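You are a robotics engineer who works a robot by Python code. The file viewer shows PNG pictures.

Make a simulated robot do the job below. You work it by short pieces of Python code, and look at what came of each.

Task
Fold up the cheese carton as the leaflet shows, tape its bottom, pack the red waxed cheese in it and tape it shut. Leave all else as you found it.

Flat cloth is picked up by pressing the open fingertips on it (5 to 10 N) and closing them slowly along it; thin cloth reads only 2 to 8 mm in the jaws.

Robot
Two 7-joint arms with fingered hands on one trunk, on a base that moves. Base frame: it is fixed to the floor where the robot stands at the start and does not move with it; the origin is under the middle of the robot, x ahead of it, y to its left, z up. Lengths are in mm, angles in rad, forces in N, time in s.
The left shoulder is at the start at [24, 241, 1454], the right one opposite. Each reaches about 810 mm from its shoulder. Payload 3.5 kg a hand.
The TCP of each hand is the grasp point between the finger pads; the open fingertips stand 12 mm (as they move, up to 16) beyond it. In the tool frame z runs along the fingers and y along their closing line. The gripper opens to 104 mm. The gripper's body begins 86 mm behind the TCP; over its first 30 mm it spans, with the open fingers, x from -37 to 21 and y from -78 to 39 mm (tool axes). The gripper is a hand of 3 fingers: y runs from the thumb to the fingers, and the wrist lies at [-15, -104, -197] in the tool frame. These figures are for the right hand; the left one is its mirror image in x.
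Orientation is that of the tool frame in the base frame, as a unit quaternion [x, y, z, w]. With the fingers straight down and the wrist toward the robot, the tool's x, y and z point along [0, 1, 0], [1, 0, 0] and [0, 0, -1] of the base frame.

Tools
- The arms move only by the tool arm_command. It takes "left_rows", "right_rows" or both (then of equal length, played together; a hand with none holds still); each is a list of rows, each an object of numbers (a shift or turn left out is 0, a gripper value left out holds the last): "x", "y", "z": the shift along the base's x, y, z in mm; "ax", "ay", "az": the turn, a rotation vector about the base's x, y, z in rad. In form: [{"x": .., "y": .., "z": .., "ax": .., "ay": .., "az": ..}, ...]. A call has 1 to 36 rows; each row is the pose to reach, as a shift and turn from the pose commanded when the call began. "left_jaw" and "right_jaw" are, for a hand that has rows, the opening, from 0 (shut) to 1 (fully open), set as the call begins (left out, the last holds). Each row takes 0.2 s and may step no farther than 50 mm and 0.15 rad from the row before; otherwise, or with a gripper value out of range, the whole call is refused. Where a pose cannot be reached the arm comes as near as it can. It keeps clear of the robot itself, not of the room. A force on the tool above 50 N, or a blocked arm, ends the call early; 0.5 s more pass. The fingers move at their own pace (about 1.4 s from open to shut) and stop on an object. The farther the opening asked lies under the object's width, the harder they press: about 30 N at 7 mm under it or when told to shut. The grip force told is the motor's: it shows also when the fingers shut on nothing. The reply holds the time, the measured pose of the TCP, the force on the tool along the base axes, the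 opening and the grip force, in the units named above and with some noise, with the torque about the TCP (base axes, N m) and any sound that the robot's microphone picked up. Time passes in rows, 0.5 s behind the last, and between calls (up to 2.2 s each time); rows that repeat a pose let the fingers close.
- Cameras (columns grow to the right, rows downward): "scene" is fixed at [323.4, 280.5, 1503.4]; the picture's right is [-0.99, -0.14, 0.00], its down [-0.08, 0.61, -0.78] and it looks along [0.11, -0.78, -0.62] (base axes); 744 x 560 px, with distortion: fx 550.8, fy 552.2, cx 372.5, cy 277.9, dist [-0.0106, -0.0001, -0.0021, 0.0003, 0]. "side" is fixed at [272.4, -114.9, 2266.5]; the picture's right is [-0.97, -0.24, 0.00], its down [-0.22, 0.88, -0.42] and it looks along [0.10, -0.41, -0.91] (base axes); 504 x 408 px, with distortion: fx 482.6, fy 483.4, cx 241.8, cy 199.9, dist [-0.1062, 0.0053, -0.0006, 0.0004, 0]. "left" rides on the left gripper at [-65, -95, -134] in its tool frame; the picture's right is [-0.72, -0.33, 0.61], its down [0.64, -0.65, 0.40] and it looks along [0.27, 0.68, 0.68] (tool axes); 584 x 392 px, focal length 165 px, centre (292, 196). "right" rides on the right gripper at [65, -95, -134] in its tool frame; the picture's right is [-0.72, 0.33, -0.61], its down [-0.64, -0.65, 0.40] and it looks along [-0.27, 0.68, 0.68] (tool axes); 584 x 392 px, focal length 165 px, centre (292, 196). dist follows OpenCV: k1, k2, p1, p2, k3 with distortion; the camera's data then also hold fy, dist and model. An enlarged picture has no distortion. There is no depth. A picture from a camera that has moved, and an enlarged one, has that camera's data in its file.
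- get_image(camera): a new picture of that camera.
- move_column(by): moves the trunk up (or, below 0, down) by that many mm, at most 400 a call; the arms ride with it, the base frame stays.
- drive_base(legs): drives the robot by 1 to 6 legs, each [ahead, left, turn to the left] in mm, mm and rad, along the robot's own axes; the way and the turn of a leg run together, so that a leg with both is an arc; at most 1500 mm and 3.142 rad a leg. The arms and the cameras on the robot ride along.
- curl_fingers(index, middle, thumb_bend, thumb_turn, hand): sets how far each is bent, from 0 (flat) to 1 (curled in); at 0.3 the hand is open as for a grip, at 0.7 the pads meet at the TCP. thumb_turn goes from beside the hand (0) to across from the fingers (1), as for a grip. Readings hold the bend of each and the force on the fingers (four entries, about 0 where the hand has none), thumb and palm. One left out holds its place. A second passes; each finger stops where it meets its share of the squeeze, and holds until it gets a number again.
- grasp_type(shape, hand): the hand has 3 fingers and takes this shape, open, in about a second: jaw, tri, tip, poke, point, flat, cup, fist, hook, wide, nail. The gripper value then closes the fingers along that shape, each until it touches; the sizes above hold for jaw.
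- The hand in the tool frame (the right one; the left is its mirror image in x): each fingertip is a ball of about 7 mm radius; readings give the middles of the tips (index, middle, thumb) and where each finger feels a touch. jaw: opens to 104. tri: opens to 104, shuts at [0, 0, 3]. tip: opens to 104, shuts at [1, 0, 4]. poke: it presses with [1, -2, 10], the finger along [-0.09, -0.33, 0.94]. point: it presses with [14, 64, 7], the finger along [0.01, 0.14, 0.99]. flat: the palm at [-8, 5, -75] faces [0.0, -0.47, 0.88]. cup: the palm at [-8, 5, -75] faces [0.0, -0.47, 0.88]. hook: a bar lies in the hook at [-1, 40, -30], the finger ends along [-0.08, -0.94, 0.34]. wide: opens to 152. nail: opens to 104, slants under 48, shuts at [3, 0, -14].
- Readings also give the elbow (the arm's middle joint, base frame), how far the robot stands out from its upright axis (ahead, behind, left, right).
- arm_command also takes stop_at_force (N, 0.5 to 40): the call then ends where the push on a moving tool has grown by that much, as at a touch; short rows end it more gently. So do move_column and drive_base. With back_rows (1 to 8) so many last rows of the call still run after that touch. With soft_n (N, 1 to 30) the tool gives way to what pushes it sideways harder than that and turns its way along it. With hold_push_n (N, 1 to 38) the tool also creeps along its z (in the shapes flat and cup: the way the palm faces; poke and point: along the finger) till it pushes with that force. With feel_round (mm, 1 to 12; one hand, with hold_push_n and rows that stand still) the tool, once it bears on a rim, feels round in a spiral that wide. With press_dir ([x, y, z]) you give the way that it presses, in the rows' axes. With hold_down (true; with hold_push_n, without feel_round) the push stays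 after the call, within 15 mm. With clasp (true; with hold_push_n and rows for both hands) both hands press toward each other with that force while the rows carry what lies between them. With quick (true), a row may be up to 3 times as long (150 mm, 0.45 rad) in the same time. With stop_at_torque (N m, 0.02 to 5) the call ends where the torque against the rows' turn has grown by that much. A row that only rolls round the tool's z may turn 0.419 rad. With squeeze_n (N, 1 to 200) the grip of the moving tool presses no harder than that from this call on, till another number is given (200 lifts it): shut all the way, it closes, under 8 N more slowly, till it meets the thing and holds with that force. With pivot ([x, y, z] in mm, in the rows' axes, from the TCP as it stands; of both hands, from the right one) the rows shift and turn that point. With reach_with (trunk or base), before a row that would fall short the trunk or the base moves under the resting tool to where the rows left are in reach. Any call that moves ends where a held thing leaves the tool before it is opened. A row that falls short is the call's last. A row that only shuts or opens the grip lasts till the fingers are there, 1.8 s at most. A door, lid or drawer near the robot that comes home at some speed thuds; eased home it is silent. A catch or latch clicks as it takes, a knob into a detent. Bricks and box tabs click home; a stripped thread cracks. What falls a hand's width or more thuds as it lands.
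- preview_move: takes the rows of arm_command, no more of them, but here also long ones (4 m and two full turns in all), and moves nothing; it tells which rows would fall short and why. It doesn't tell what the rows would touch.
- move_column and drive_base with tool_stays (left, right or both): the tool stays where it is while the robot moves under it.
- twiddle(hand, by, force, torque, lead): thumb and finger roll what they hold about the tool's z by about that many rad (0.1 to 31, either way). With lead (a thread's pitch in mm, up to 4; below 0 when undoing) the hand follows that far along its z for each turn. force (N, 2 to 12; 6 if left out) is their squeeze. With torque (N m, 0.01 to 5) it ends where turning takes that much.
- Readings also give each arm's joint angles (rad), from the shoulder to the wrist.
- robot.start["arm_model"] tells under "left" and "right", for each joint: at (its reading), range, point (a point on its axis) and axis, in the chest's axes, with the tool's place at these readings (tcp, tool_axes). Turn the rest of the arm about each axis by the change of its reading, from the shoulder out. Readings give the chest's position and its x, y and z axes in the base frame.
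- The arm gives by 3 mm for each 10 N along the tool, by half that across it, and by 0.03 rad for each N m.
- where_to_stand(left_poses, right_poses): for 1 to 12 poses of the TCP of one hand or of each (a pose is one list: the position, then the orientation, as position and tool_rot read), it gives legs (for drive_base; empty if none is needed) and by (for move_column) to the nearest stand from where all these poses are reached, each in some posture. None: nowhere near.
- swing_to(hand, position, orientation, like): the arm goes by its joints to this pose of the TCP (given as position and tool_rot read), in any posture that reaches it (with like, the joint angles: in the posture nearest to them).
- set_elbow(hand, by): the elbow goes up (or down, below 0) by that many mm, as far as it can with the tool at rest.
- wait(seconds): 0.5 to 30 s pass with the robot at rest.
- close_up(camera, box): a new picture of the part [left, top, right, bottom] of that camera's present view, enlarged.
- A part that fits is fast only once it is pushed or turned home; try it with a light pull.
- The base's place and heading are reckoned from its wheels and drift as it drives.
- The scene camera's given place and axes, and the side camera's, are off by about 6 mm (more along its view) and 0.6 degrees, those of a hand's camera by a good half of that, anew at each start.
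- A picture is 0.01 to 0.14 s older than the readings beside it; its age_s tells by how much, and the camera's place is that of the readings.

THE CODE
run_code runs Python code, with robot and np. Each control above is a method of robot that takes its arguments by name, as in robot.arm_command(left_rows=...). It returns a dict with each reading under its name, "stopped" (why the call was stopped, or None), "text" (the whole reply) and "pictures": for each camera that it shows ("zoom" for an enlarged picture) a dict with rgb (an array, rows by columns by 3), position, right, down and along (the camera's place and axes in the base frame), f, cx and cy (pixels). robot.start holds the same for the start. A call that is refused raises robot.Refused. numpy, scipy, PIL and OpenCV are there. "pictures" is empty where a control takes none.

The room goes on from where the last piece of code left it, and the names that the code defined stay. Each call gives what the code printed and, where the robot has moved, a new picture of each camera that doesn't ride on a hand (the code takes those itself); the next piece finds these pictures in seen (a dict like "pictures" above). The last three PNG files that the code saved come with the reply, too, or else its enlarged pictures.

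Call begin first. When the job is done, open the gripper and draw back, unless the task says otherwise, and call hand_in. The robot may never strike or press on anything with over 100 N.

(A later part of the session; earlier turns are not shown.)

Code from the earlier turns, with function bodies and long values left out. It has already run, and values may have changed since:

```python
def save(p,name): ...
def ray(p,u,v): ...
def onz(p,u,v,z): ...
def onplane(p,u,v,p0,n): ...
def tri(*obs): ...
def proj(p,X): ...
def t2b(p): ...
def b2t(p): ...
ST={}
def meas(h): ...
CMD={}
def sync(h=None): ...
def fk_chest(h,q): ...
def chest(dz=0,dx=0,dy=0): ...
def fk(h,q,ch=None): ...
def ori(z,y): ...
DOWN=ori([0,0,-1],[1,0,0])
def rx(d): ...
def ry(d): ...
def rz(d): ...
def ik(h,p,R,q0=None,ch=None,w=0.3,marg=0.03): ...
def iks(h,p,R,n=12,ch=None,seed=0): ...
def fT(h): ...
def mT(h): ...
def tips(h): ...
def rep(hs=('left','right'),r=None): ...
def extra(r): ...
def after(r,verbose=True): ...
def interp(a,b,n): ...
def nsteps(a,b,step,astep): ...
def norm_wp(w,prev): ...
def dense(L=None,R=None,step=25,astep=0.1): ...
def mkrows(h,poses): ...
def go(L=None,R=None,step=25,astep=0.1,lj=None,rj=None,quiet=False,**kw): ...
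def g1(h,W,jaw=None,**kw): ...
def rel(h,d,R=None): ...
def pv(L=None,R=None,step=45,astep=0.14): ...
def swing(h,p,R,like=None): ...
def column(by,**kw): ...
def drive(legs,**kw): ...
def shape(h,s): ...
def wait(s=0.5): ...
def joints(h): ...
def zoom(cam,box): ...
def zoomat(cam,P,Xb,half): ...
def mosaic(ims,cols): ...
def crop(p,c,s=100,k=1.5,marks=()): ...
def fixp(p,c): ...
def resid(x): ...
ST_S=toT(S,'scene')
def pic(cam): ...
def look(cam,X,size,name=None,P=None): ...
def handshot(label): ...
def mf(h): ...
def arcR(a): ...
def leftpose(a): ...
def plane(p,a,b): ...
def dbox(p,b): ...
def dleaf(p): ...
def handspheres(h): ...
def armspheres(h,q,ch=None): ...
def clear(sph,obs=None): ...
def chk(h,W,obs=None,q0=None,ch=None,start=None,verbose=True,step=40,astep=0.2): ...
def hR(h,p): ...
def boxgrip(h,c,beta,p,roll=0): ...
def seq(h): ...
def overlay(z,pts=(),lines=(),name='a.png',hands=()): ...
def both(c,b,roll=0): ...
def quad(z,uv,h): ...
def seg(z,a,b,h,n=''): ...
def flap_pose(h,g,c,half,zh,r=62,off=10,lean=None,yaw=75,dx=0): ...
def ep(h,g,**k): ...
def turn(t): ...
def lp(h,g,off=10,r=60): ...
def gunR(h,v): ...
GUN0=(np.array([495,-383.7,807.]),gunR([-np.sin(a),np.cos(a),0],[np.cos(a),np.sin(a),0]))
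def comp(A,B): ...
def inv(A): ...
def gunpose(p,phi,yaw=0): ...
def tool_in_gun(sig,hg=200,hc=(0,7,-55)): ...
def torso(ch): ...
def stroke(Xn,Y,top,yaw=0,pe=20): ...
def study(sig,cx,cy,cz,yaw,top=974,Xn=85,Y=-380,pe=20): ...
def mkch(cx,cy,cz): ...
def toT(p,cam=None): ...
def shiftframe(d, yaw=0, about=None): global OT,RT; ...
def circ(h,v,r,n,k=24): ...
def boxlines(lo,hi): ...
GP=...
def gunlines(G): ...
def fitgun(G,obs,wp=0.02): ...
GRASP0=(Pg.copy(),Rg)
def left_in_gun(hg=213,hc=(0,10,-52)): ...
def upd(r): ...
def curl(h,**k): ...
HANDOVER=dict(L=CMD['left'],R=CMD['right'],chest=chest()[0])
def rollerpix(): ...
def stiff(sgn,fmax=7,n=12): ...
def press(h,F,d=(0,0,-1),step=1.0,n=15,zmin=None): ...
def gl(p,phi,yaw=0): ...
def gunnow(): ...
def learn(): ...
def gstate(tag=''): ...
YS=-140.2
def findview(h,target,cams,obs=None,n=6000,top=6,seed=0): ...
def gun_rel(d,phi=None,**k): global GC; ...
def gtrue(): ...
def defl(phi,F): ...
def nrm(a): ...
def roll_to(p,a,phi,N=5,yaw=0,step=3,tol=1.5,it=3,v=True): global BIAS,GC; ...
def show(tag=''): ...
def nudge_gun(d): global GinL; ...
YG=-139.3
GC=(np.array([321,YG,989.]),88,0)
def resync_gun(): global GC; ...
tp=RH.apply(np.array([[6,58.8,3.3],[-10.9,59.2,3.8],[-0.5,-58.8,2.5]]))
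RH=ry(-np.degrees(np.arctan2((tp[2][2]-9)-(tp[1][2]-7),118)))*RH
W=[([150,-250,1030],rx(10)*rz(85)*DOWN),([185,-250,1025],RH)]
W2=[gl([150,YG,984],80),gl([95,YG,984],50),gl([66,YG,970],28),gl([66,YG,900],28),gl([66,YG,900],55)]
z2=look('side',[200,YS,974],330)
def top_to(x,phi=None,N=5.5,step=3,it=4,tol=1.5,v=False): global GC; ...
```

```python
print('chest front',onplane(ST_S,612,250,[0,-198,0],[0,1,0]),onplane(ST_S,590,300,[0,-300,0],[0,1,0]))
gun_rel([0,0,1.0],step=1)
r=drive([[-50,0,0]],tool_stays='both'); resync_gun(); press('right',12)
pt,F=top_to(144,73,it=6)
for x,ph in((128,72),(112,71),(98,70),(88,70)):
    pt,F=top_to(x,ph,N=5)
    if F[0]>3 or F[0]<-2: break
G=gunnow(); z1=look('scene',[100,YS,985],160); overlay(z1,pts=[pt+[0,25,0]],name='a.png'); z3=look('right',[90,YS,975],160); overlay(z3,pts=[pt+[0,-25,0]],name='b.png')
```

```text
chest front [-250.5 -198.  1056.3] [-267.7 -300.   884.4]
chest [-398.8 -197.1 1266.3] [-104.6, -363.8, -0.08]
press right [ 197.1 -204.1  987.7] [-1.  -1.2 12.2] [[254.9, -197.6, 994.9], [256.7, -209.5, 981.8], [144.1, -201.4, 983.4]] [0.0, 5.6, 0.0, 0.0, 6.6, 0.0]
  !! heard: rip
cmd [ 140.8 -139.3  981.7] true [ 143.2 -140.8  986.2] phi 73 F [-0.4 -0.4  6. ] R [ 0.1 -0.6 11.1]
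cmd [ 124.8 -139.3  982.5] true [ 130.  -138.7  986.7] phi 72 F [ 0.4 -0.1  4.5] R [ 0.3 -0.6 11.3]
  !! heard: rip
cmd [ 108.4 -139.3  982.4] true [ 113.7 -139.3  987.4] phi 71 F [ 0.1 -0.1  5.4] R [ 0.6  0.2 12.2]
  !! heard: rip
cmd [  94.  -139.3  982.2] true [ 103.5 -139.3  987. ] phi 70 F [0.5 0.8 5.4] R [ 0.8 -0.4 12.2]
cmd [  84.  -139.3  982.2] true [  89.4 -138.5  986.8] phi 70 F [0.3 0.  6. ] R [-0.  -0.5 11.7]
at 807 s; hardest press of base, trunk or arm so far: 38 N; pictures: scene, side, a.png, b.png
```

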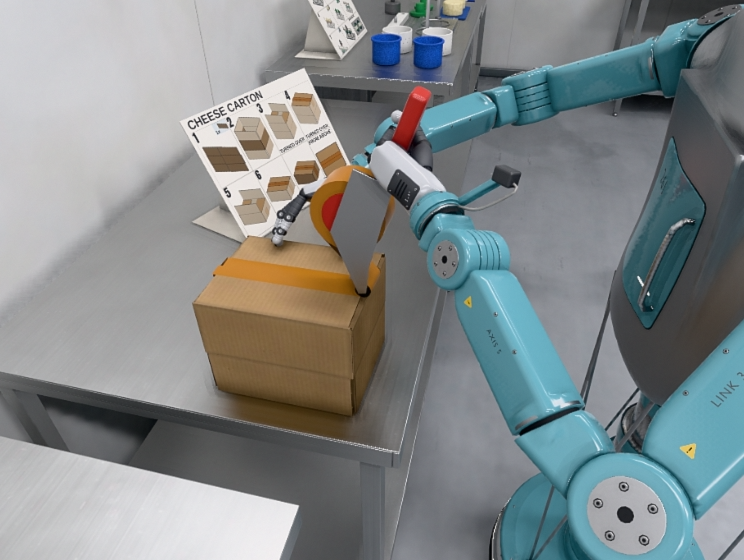

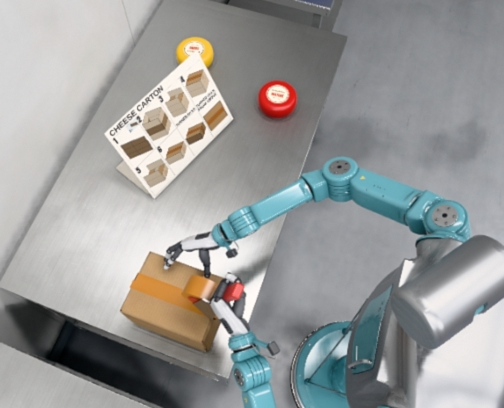

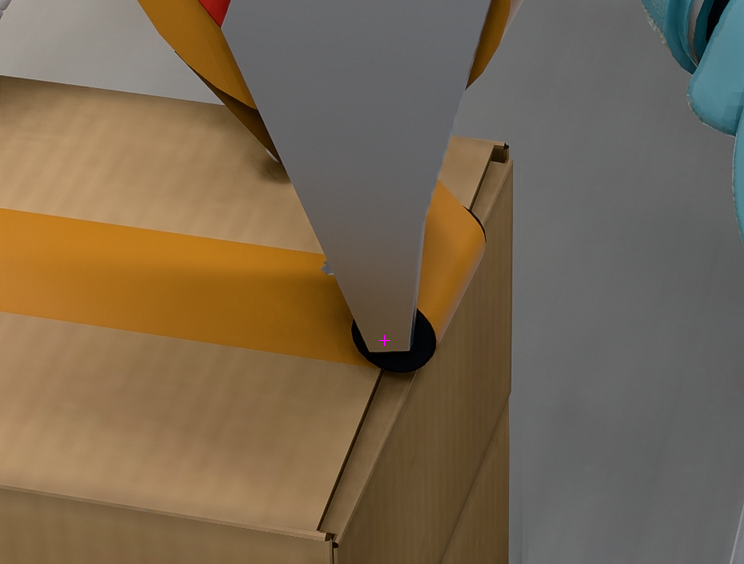

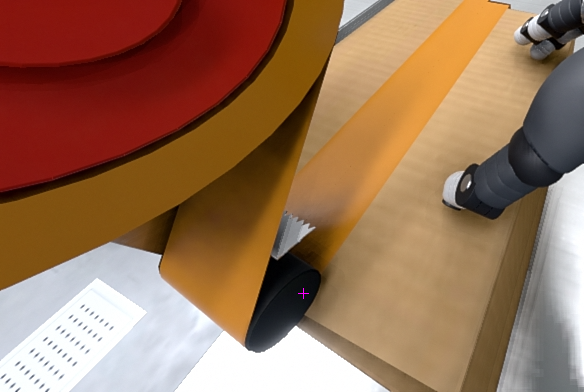

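```python
def place(p,phi,F=(0,0,0),yaw=0,step=2.5):
    global GC
    d,_=defl(phi,np.array(F,float)); GC=(np.array(p,float)-d,phi,yaw); go(L=[gl(*GC)],step=step,astep=0.025,quiet=True); return show()
place([84,YG,985],68,(0,0,3)); place([77,YG,984],58); place([70,YG,979],45,yaw=-1); place([66,YG,971],30,yaw=-2); place([67,YG,965],24,yaw=-2)
def wall_to(z,N=5,sgn=-1,it=6,tol=1.2,step=3):
    """roll along an end wall; sgn=-1: near wall (normal -X)"""
    n=np.array([sgn,0,0.]); d,perp=defl(GC[1],N*n); c=6.5*(n@perp)**2+0.5
    if z is not None: gun_rel([0,0,z-d[2]-GC[0][2]],step=step)
    for i in range(it):
        wait(.5); pt,F,p=gtrue(); Fn=F@n
        if abs(Fn-N)<tol or abs(F[2])>4: break
        gun_rel(n*np.clip((Fn-N)*c*0.7,-2.5,2.5),step=1.5)
    print('cmd',GC[0],'true',pt,'phi %.0f'%p,'F',F,'R',mf('right')); return pt,F
pt,F=wall_to(None,it=8)
z1=look('scene',[75,YS,965],160,'a.png'); z3=look('right',[80,YS,965],200,'b.png')
```

```text
cmd [  82.1 -139.3  983.5] true [  80.4 -141.7  985.3] phi 68 F [0.4 0.3 0.3] R [-0.1 -0.7 12. ]
 cmd [  80.4 -139.3  985.4] true [  78.5 -143.1  986.6] phi 58 F [-0.2  0.   0.3] R [-0.2 -0.5 11.8]
 cmd [  74.  -139.3  981.9] true [  69.5 -140.9  980.3] phi 45 F [ 0.  -0.4  0. ] R [ 0.5 -0.6 12. ]
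 cmd [  69.7 -139.3  975.6] true [  66.1 -139.2  974.2] phi 30 F [ 0.3 -0.2  0.1] R [-0.1 -0.3 11.9]
 cmd [  70.3 -139.3  970.1] true [  65.4 -138.2  967.1] phi 24 F [ 0.2 -0.2  0.2] R [ 0.3 -0.6 11.3]
  !! heard: rip
cmd [  80.3 -139.3  970.1] true [  65.9 -138.9  953. ] phi 25 F [-4.5  0.7  0.3] R [ 1.2  0.  11. ]
at 836 s; hardest press of base, trunk or arm so far: 38 N; pictures: scene, side, a.png, b.png
```

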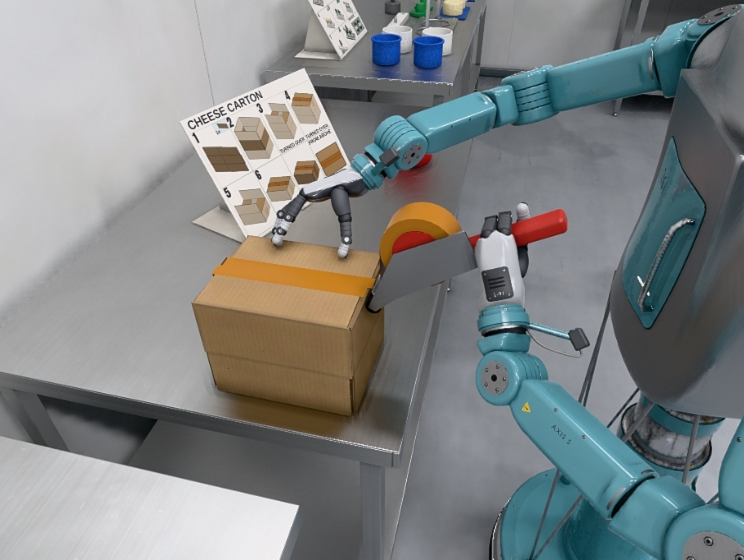

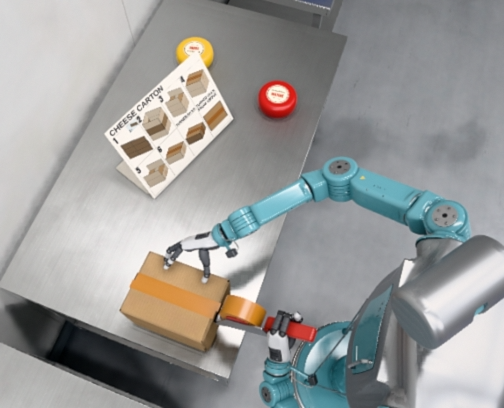

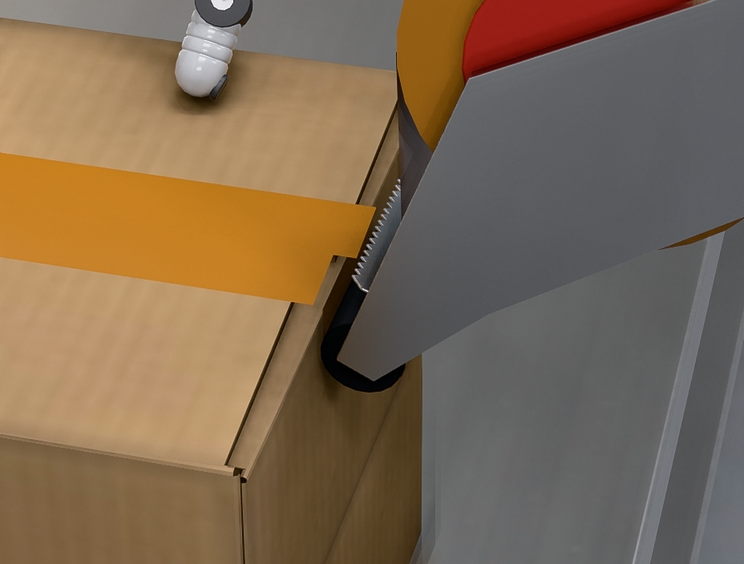

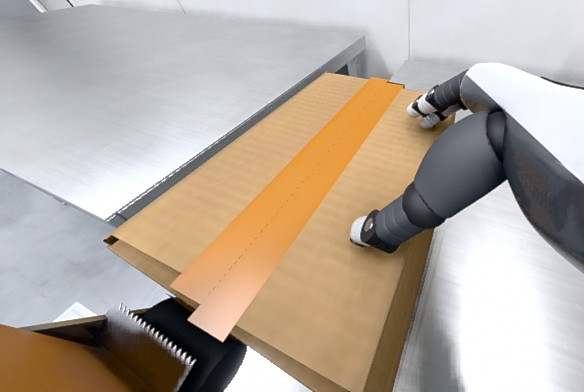

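```python
for z in(945,935,925,915): pt,F=wall_to(z,N=4.8)
z1=look('scene',[75,YS,945],160,'a.png'); z3=look('right',[80,YS,955],200,'b.png'); z4=look('left',[80,YS,945],160,'c.png')
```

```text
cmd [  80.3 -139.3  964.5] true [  65.1 -139.4  945.8] phi 25 F [-5.3  0.   0. ] R [ 0.3 -0.7 11.2]
  !! heard: rip
cmd [  80.3 -139.3  954.5] true [  66.1 -140.1  937.2] phi 25 F [-5.2  0.3  0.3] R [ 0.7 -0.1 11.1]
cmd [  80.3 -139.3  944.5] true [  64.8 -138.2  925.9] phi 25 F [-5.8  0.3  0.7] R [ 1.4 -0.4 10.8]
  !! heard: rip
cmd [  80.3 -139.3  934.5] true [  66.2 -139.5  916.9] phi 25 F [-5.1  0.6  0.4] R [ 1.2 -0.6 11.7]
at 845 s; hardest press of base, trunk or arm so far: 38 N; pictures: scene, side, a.png, b.png, c.png
```

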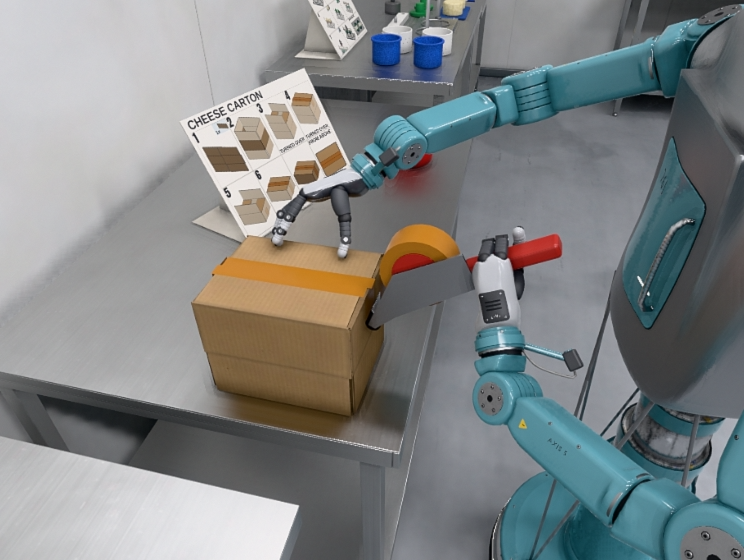

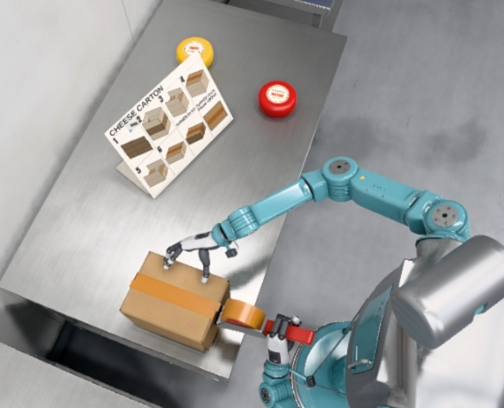

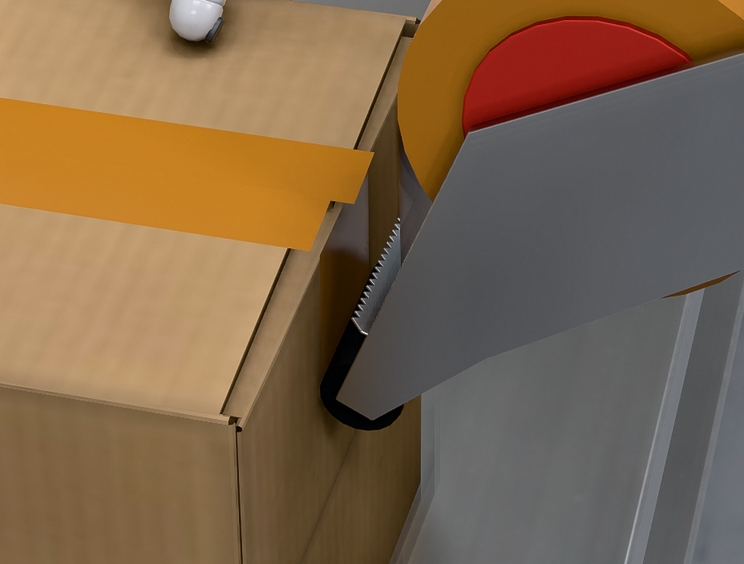

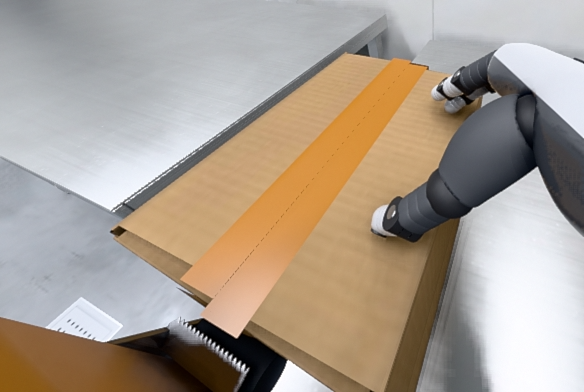

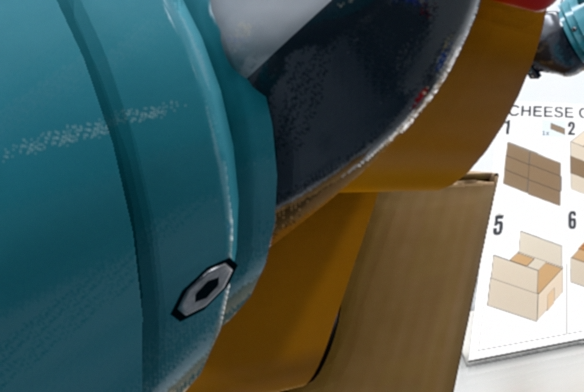

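```python
pt,F=wall_to(907,N=4.8)
HEARD=[]
def after(r,verbose=True):
    upd(r); x=extra(r)
    if x and verbose: print('  !!',' | '.join(x))
    HEARD.extend([l for l in x if 'heard' in l])
    return r
P0=pt.copy(); B0=GC[0]+defl(GC[1],F)[0]-pt; B0[1]=0; print(P0,B0)
for ph in(29,33,37,41):
    d,_=defl(ph,np.array([-3.,0,0])); GC=(np.array([P0[0],YG,P0[2]])-d+B0,ph,-2); go(L=[gl(*GC)],step=2,astep=0.02,quiet=True); pt,F=show(ph)
    if F[0]<-9: break
z1=look('scene',[75,YS,935],130,'a.png'); z3=look('right',[70,YS,975],260,'b.png')
```

```text
cmd [  80.3 -139.3  926.5] true [  65.4 -139.1  908.6] phi 25 F [-5.9 -0.1  0.6] R [ 1.6 -0.7 11.6]
[  65.4 -139.1  908.6] [-0.2  0.  -1.9]
29 cmd [  77.4 -139.3  920.9] true [  65.5 -139.8  908.1] phi 29 F [-3.2  0.6 -0.1] R [ 0.9 -0.6 11.8]
33 cmd [  79.  -139.3  920.8] true [  62.1 -138.8  907.1] phi 34 F [-4.6  0.1 -0.1] R [ 0.9 -0.5 11.2]
37 cmd [  80.5 -139.3  920.4] true [  64.4 -139.2  906.6] phi 38 F [-3.6  0.2 -0.3] R [ 0.5 -1.  11. ]
41 cmd [  81.9 -139.3  919.8] true [  65.  -141.1  908.2] phi 42 F [-3.7  0.2  0.5] R [ 0.7 -0.3 12. ]
at 859 s; hardest press of base, trunk or arm so far: 38 N; pictures: scene, side, a.png, b.png
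```

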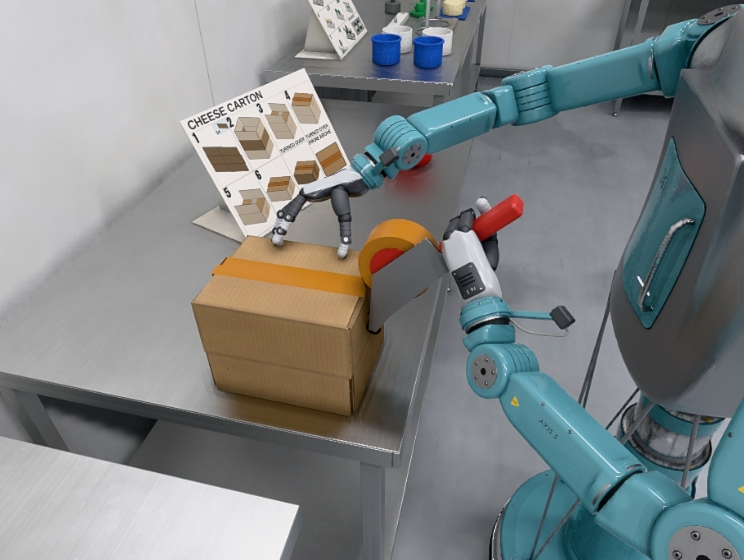

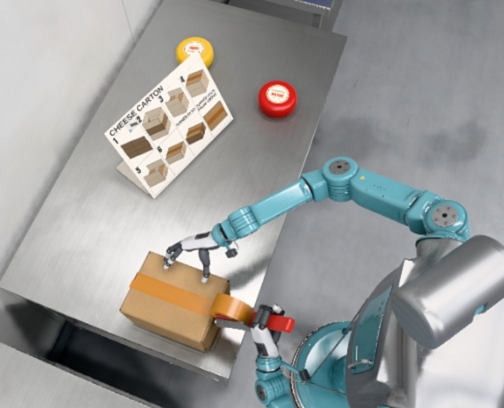

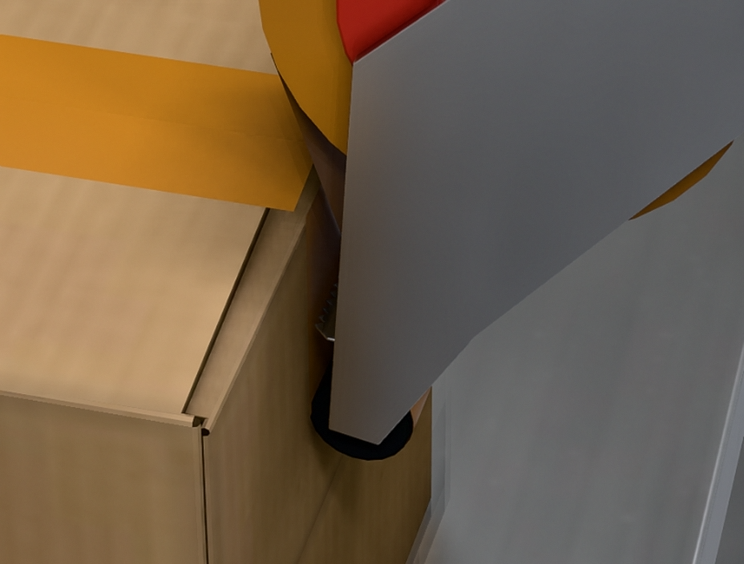

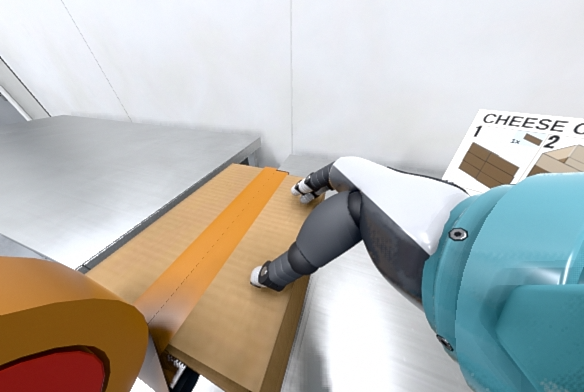

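```python
for ph in(44,47,50):
    d,_=defl(ph,np.array([-4.,0,0])); GC=(np.array([P0[0],YG,P0[2]])-d+B0,ph,-2); n0=len(HEARD); go(L=[gl(*GC)],step=2,astep=0.02,quiet=True); pt,F=show(ph); print(np.round(mT('left'),2).tolist())
    if np.linalg.norm(F)>9 or len(HEARD)>n0: break
z1=look('scene',[75,YS,935],130,'a.png'); z3=look('right',[70,YS,955],160,'b.png')
```

```text
!! heard: snap
44 cmd [  87.4 -139.3  922.3] true [  61.5 -140.2  907.6] phi 45 F [-6.1  0.3  0.8] R [ 1.9 -0.2 11.2]
[-0.13, 1.11, 0.28]
at 864 s; hardest press of base, trunk or arm so far: 38 N; pictures: scene, side, a.png, b.png
```

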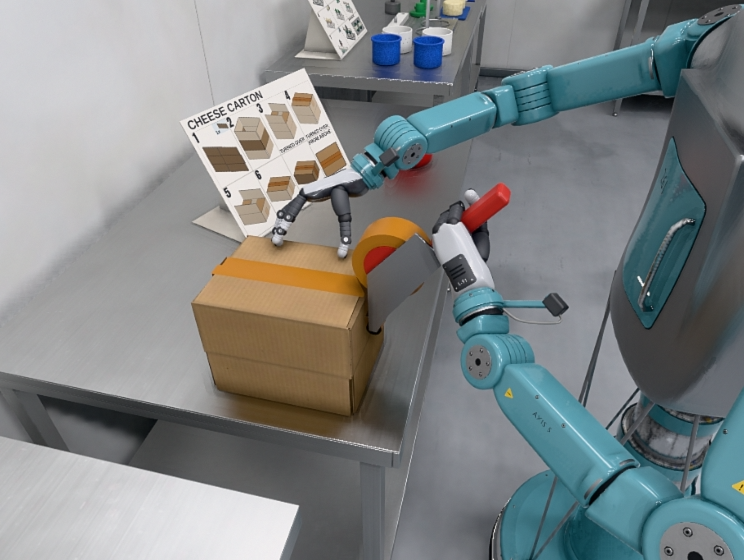

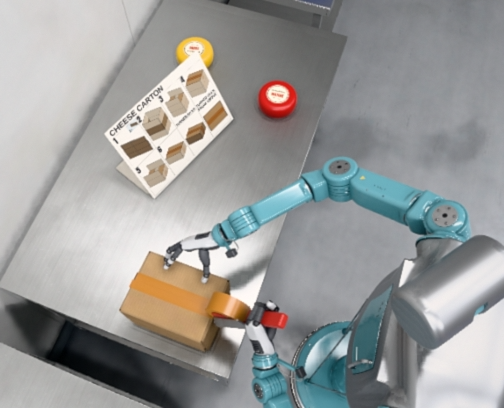

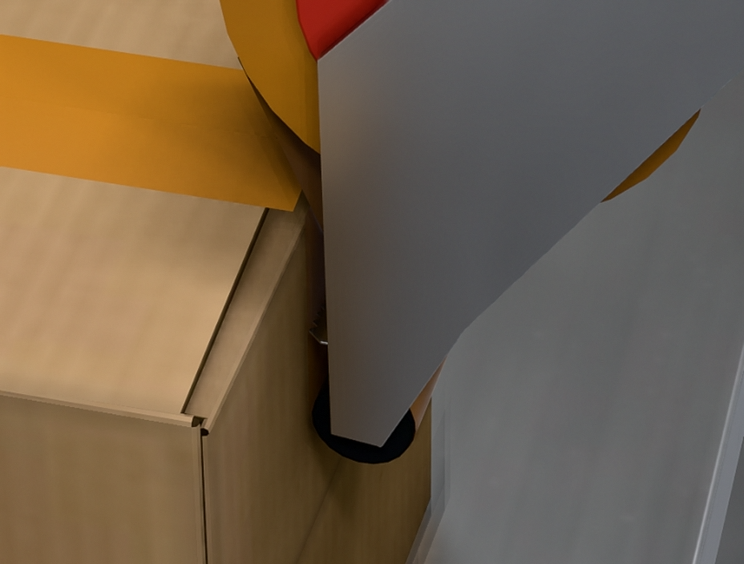

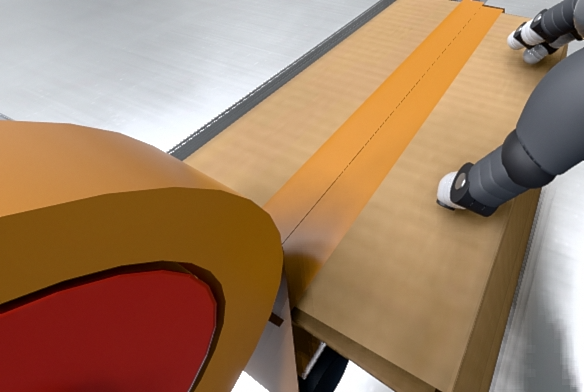

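```python
d,_=defl(52,np.zeros(3)); GC=(np.array([P0[0]-8,YG,P0[2]])-d+B0,52,-2); go(L=[gl(*GC)],step=3,astep=0.03,quiet=True); show()
gun_rel([-35,0,5],step=4); show()
z1=look('scene',[60,YS,935],160,'a.png'); z3=look('right',[40,YS,935],200,'b.png'); z4=look('left',[70,YS,935],200,'c.png')
```

```text
cmd [  61.  -139.3  908.8] true [  58.  -139.6  908. ] phi 52 F [-0.3  0.1  0.6] R [ 1.7  0.2 12.1]
 cmd [  26.  -139.3  913.8] true [  23.7 -141.5  913.3] phi 52 F [-0.   0.2  0.4] R [ 1.  -0.2 11.8]
at 872 s; hardest press of base, trunk or arm so far: 38 N; pictures: scene, side, a.png, b.png, c.png
```

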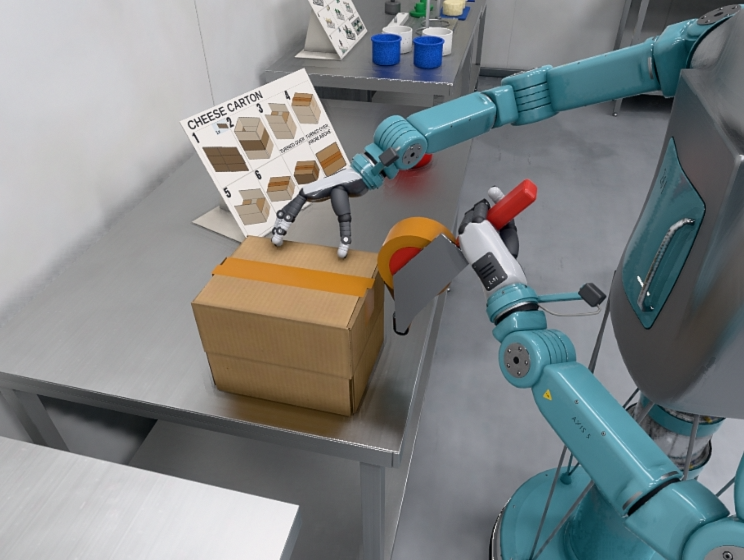

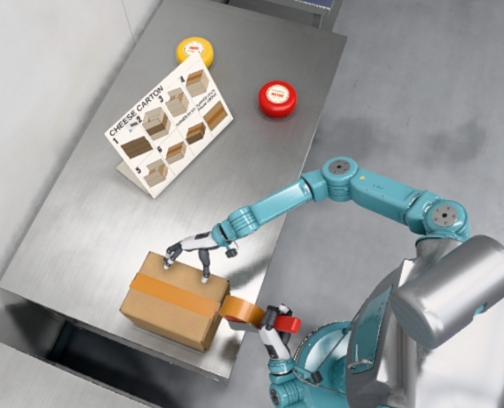

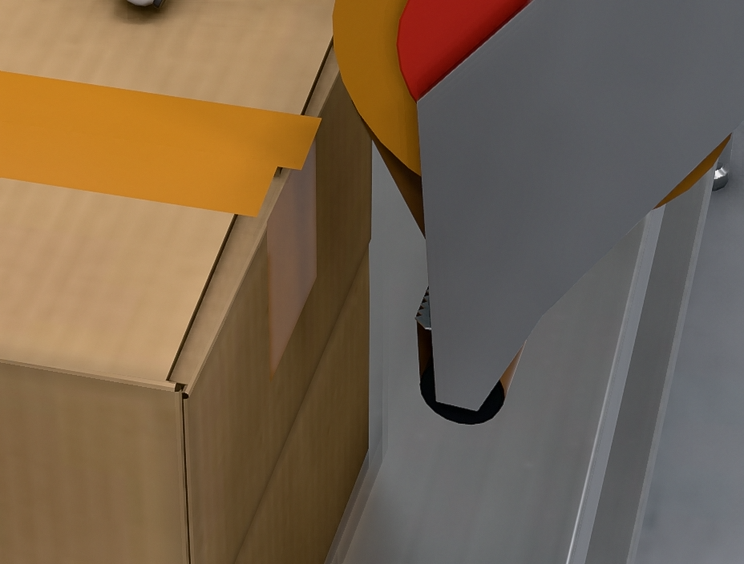

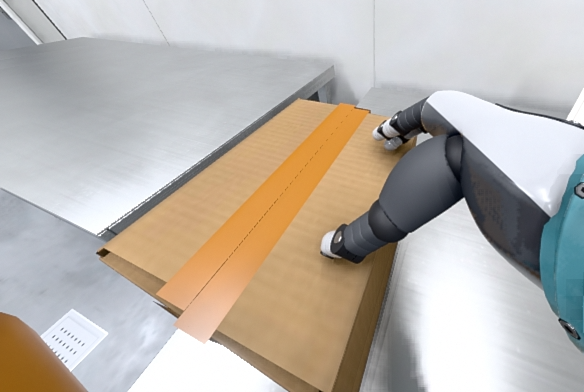

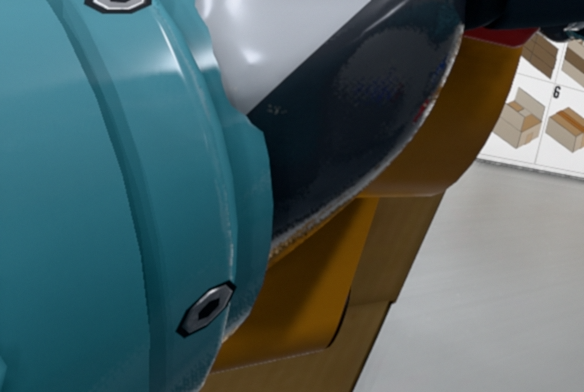

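```python
go(R=[rel('right',[0,-10,30]),rel('right',[-60,-250,110])],step=12,quiet=True)
go(L=[gl([0,YG,1000],60),gl([40,-200,1070],90)],step=12,astep=0.06,quiet=True); wait(1)
zd=look('side',[205,-140,974],300,'a.png'); look('scene',[205,-140,930],300,'b.png'); print(chest()[0],HANDOVER['chest'],ST['left_finger forces'])
```

```text
[-397.1 -197.5 1266.9] [-241.  -196.7 1293.4] [32.8, 51.0, 0.0, 0.1, 30.7, 29.8]
at 886 s; hardest press of base, trunk or arm so far: 38 N; pictures: scene, side, a.png, b.png
```

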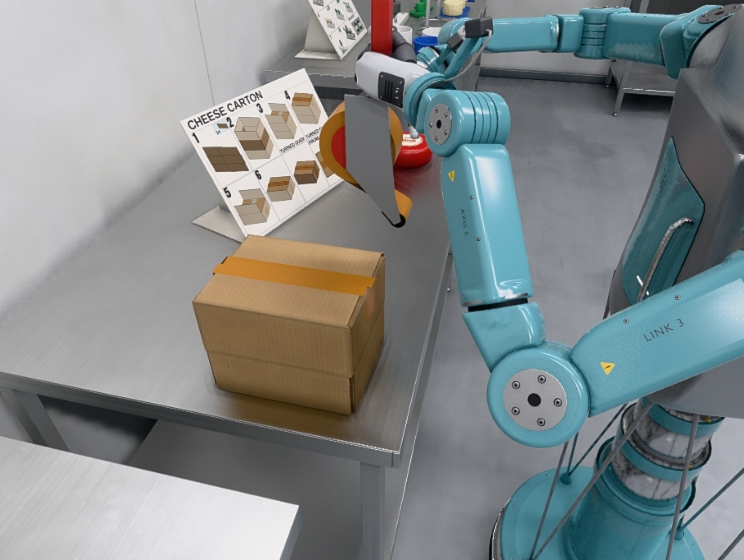

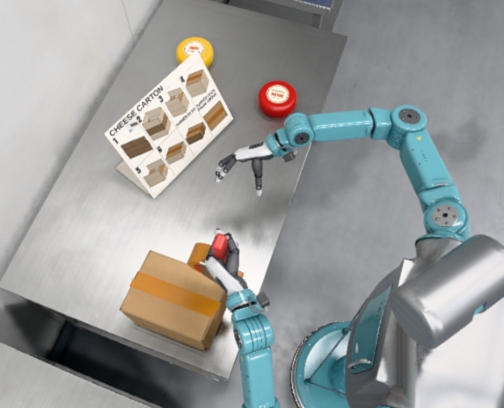

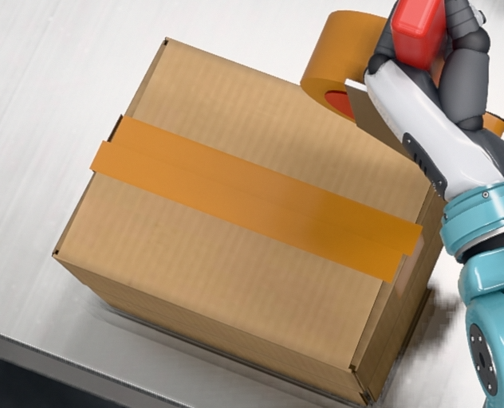

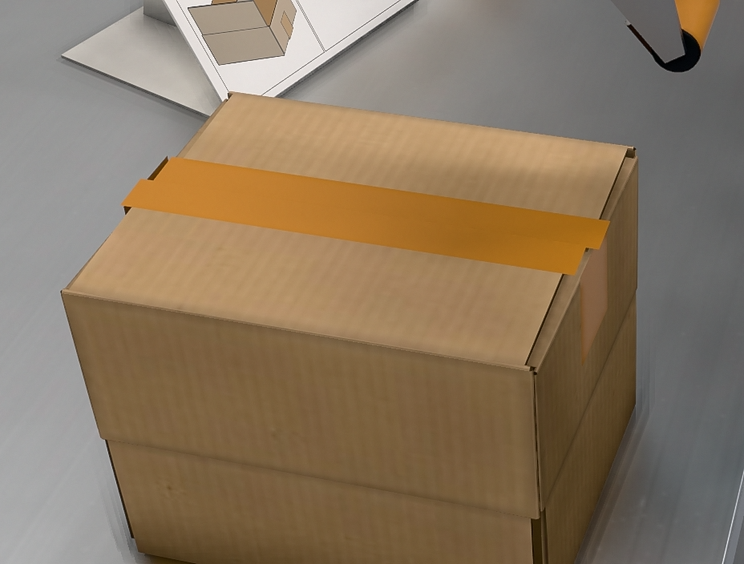

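```python
drive([[150,0,0]]); shape('right','wide')
HUBP=np.array([265,-290,1150.]); Ghand=gunpose([0,0,0],90); Ghand=(HUBP-Ghand[1].apply([106.5,60,0]),Ghand[1])
go(R=[([235,-420,1060],rx(75)*DOWN)],step=20,quiet=True)
go(L=[gl(Ghand[0],90)],step=12,quiet=True); learn(); go(L=[gl(Ghand[0],90)],quiet=True); wait(.5); G=gunnow()
z3=look('right',G[0]+G[1].apply([80,30,0]),260); overlay(z3,lines=gunlines(G),name='a.png')
z1=look('scene',G[0]+G[1].apply([150,30,0]),340); overlay(z1,lines=gunlines(G),name='b.png',hands=['right']); z2=look('side',G[0]+G[1].apply([130,30,-40]),300); overlay(z2,lines=gunlines(G),name='c.png',hands=['right'])
```

```text
chest [-249.7 -195.2 1267.2] [44.4, -377.1, -0.083]
ERR [-0.6 -2.4  2.9] [ 0.1 -0.1  0.1]
at 894 s; hardest press of base, trunk or arm so far: 38 N; pictures: scene, side, a.png, b.png, c.png
```

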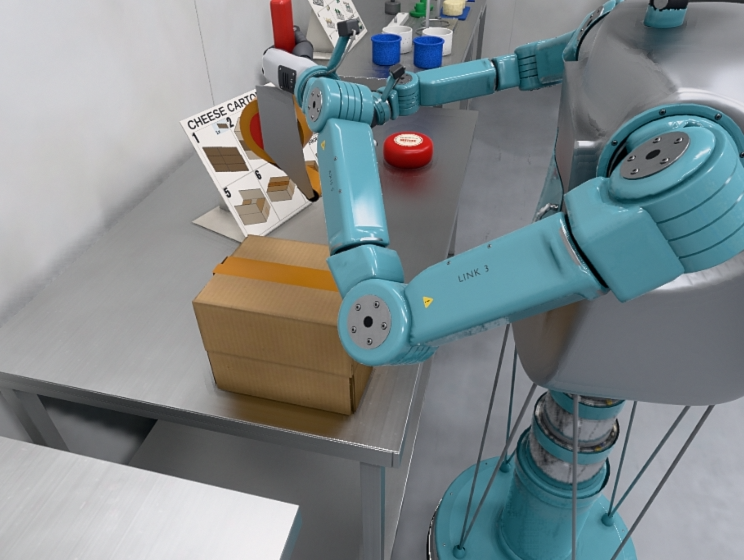

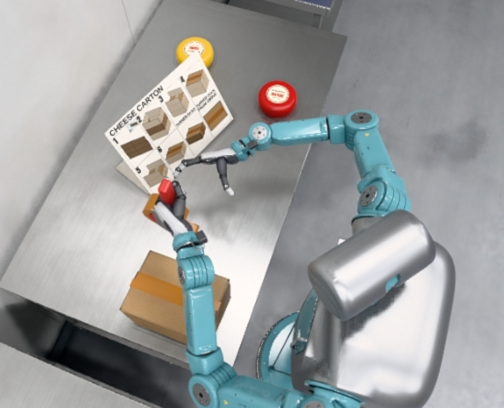

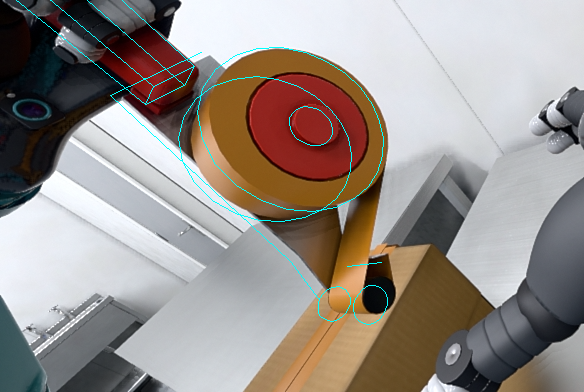

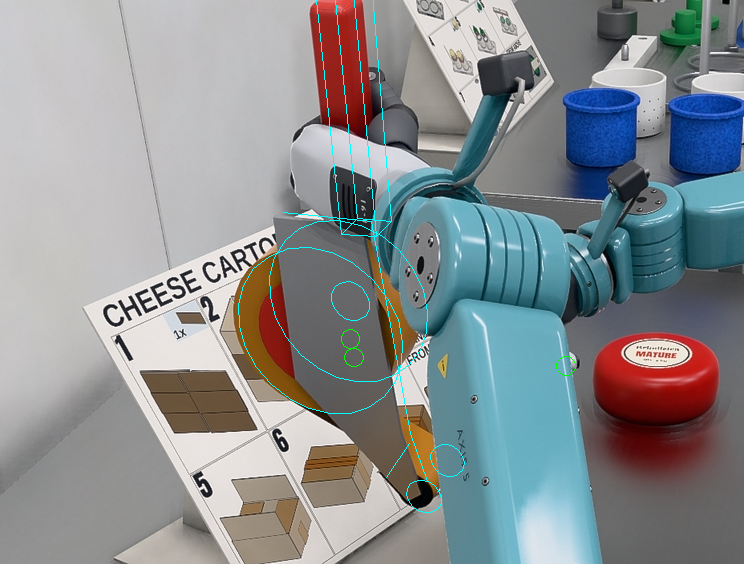

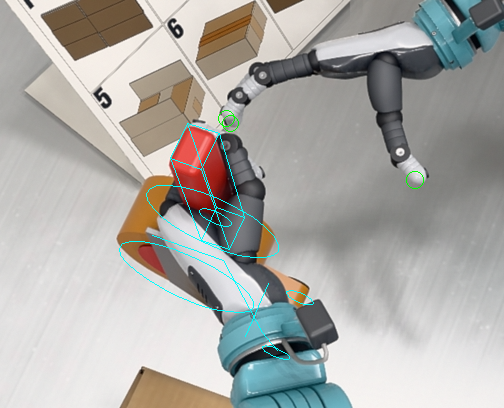

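```python
G=fitgun(G,[(z3,'hub',(316,124)),(z3,'roller',(379,295)),(z3,'blade',(389,256)),(z1,'plate2',(274,213)),(z1,'roller2',(418,492)),(z2,'hend',(194,150)),(z2,[106.5,114,-24],(137,178))])
def right_in_gun(n=-2,tilt=0): return (np.array([106.5,60,n]),rx(tilt))
W=[comp(G,right_in_gun(-80)),comp(G,right_in_gun(-2))]; pv(R=W)
go(R=W[:1],step=15,quiet=True); go(R=W[1:],step=6,stop_at_force=4)
go(R=[None]*10,rj=0,squeeze_n=28,quiet=True); wait(1); rep(); print(ST['right_fingertips'],ST.get('right_touch'))
z3=look('right',G[0]+G[1].apply([150,30,0]),330); overlay(z3,lines=gunlines(G),name='a.png')
```

```text
fit shift [ 7.6 -6.  -0.1] rot [-2.2 -1.2 -3.4] res [ 0.8 -4.   1.1  0.1  1.3 -1.9  1.8 -1.8 -2.6 -0.1 -2.6 -0.3  7.6  7.1]
PV 5 every row is in reach
right fingertips at the last pose, as now bent (base frame): [[663.0, -558.0, 1161.0], [663.0, -558.0, 1144.0], [498.0, -533.0, 1152.0]]
R p [ 268.2 -296.7 1151.9] err [-2.   0.2  0.1] rot [-0.1  0.3 -0.2] F [ 0.7 -0.3 -0.1] M [0.01, 0.0, -0.02] w 151.2 g 0.0 ff [0.0, 0.1, 0.1, 0.1, 0.0, 0.0]
L p [ 234.8 -344.9 1249.7] err [-0.1 -0.9  1.9] rot [-0.  -0.1 -0.2] F [ 3.   1.2 -4.7] M [-0.14, 0.09, -0.03] w 33.0 g 71.1 ff [33.4, 49.5, 0.0, 0.0, 30.2, 30.3]
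R p [ 267.7 -296.8 1152.2] err [-2.5  0.   0.4] rot [-0.2 -0.1 -0.4] F [-3.5 -1.4 -0.6] M [0.01, -0.24, -0.08] w 100.6 g 28.0 ff [18.2, 15.0, 0.0, 0.0, 36.7, 0.0]
[[6.1, 62.5, -0.6], [-11.3, 61.8, 3.0], [0.6, -54.0, 2.2]] [[6.9, 59.4, -14.0], [-10.8, 57.9, 3.5], [0.8, -46.2, -19.9]]
at 906 s; hardest press of base, trunk or arm so far: 38 N; pictures: scene, side, a.png
```

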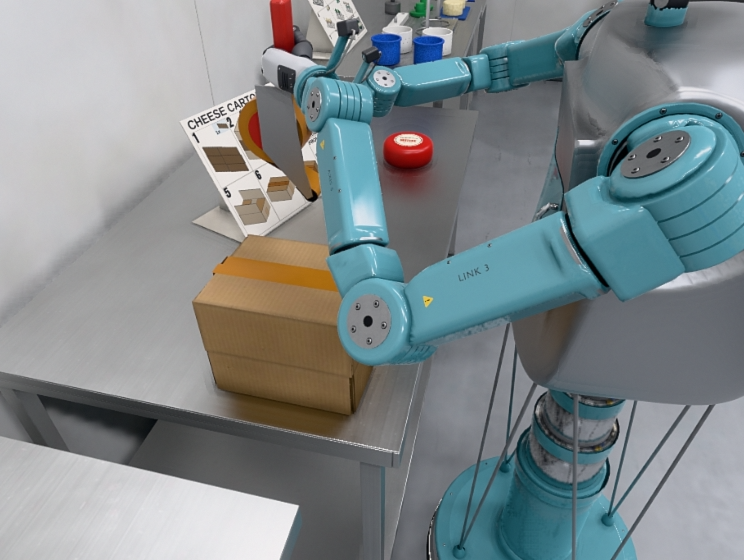

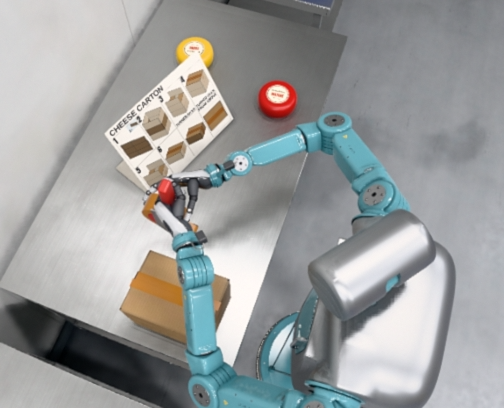

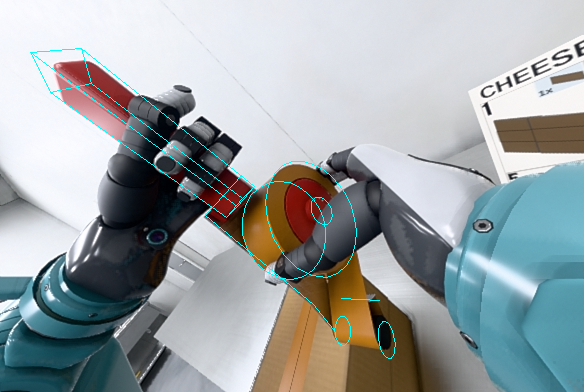

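```python
go(R=[rel('right',[-4,0,0])],step=2,quiet=True); wait(.5); print(mf('right'))
curl('left',index=0.78,middle=0.85,thumb_bend=0.8); curl('left',index=0.6,middle=0.6,thumb_bend=0.5); curl('left',index=0.3,middle=0.3,thumb_bend=0.3,thumb_turn=0.97); wait(1)
print(ST['right_finger forces'],ST['right_fingertips'])
Lp=CMD['left']; go(L=[(Lp[0]+Lp[1].apply([0,-3,-100]),None)],step=8,stop_at_force=4)
G=comp(meas('right'),inv(right_in_gun(-2))); GinR=inv(right_in_gun(-2))
z3=look('right',G[0]+G[1].apply([150,30,0]),330); overlay(z3,lines=gunlines(G),name='a.png'); z2=look('side',G[0]+G[1].apply([130,30,0]),300); overlay(z2,lines=gunlines(G),name='b.png')
```

```text
[-0.1 -0.2  0.5]
bend [0.77, 0.85, 0.83, 0.78] tips [[-5.8, -7.7, -8.2], [9.4, -12.7, -28.5], [-36.9, 5.5, -8.2]] ff [2.0, 0.0, 0.1, 0.1, 0.1, 1.8] touch [[-11.6, 18.3, -40.4], None, None] g 1.6 F [0.9 1.4 0.5] [-0.8 -1.7 -0.2] M [0.01, 0.03, -0.08]
bend [0.6, 0.6, 0.53, 0.75] tips [[-6.6, 19.4, 5.1], [11.4, 20.6, 4.5], [-39.1, -35.7, -2.2]] ff [0.6, 0.0, 0.1, 0.1, 0.0, 1.6] touch [[-9.5, 20.5, -72.6], None, None] g 0.8 F [1.3 1.  0.7] [-1.6 -1.4  0.3] M [0.0, 0.0, -0.07]
bend [0.3, 0.3, 0.34, 0.96] tips [[-8.0, 59.5, 2.9], [11.4, 59.1, 3.6], [-3.1, -59.1, 1.6]] ff [0.0, 0.0, 0.1, 0.1, 0.0, 1.2] touch None g 0.5 F [ 0.5  1.  -0.2] [-0.4 -1.3  0.2] M [-0.03, 0.01, -0.02]
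[19.5, 17.0, 0.0, 0.0, 36.9, 0.0] [[5.2, 63.3, -0.7], [-10.7, 60.9, 3.9], [-0.7, -55.4, 1.9]]
L p [ 226.1 -245.  1251.7] err [-1.5 -0.7  1. ] rot [ 0.2 -0.1 -0. ] F [0.7 0.6 0. ] M [0.02, -0.03, -0.02] w 103.0 g 0.1 ff [0.0, 0.0, 0.0, 0.0, 0.1, 0.1]
at 918 s; hardest press of base, trunk or arm so far: 38 N; pictures: scene, side, a.png, b.png
```

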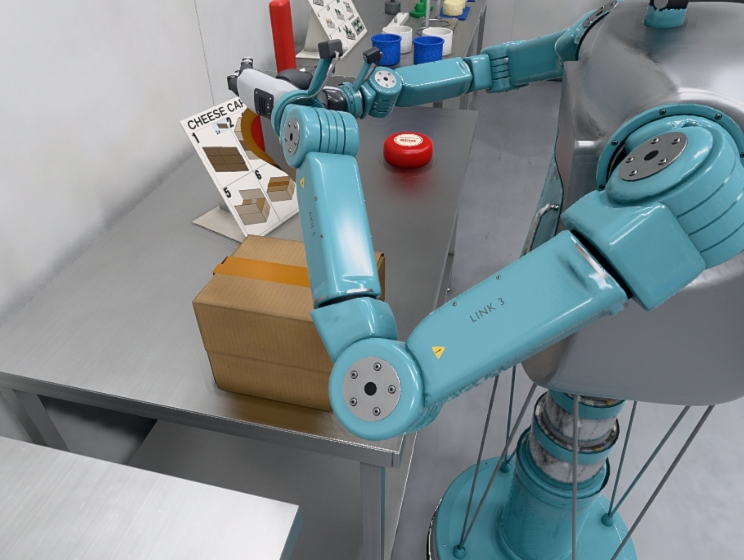

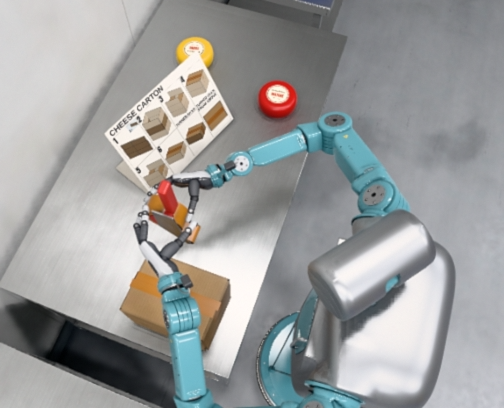

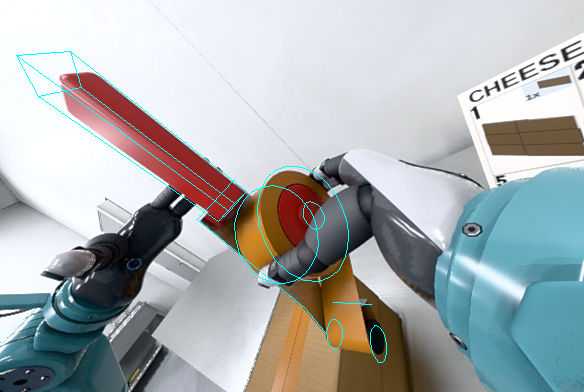

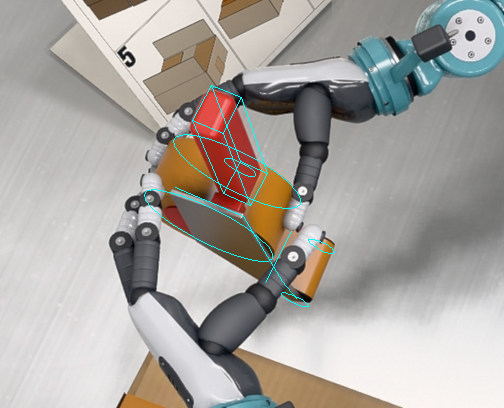

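```python
import inspect
print(GP)
print(GUN0, GRASP0)
rep(); joints('left'); joints('right'); print(chest(), ST['robot x, y, heading'])
save(pic('scene'),'s.png'); save(pic('side'),'d.png')
```

```text
{'roller': [0, 0, -25], 'blade': [10.5, 25.8, -24], 'hub': [106.5, 60, -28.5], 'plate': [179.8, 18, 26.5], 'plate2': [181, 72.5, 26.5], 'roller2': [0, 0, 25], 'blade2': [10.5, 25.8, 24], 'hend': [298, 32.5, -1]}
(array([ 495. , -383.7,  807. ]), Rotation.from_matrix(array([[-0.2,  1. ,  0. ],
                            [ 1. ,  0.2,  0. ],
                            [ 0. ,  0. , -1. ]]))) (array([ 536. , -265.5,  809. ]), Rotation.from_matrix(array([[-0.2,  1. ,  0.1],
                            [ 1. ,  0.2,  0. ],
                            [ 0. ,  0.1, -1. ]])))
L p [ 226.1 -245.  1251.7] err [-1.5 -0.7  1. ] rot [ 0.2 -0.1 -0. ] F [0.7 0.6 0. ] M [0.02, -0.03, -0.02] w 103.0 g 0.1 ff [0.0, 0.0, 0.0, 0.0, 0.1, 0.1]
R p [ 266.4 -296.9 1151.3] err [ 0.2 -0.1 -0.5] rot [-0.   0.2  0. ] F [-0.3 -0.1  0.5] M [-0.04, -0.0, 0.02] w 101.3 g 28.3 ff [21.6, 16.7, 0.0, 0.0, 39.0, 0.0]
left [0.91, 0.39, -0.74, 2.0, 0.66, -0.7, 1.83] margin [2.06, 0.79, 1.83, 0.51, 2.21, 1.31, 1.17] elbow [  -8.3  143.9 1088.4]
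right [0.94, 0.96, -1.04, 1.84, 2.22, -0.09, 0.49] margin [2.03, 1.36, 1.52, 0.68, 0.65, 1.92, 2.51] elbow [ -68.6 -663.5 1147.3]
(array([-250. , -195.1, 1267. ]), array([[ 1. , -0. ,  0.1],
       [ 0. ,  1. ,  0. ],
       [-0.1, -0. ,  1. ]])) [46.7, -376.9, -0.09]
at 918 s; hardest press of base, trunk or arm so far: 38 N; pictures: s.png, d.png
```

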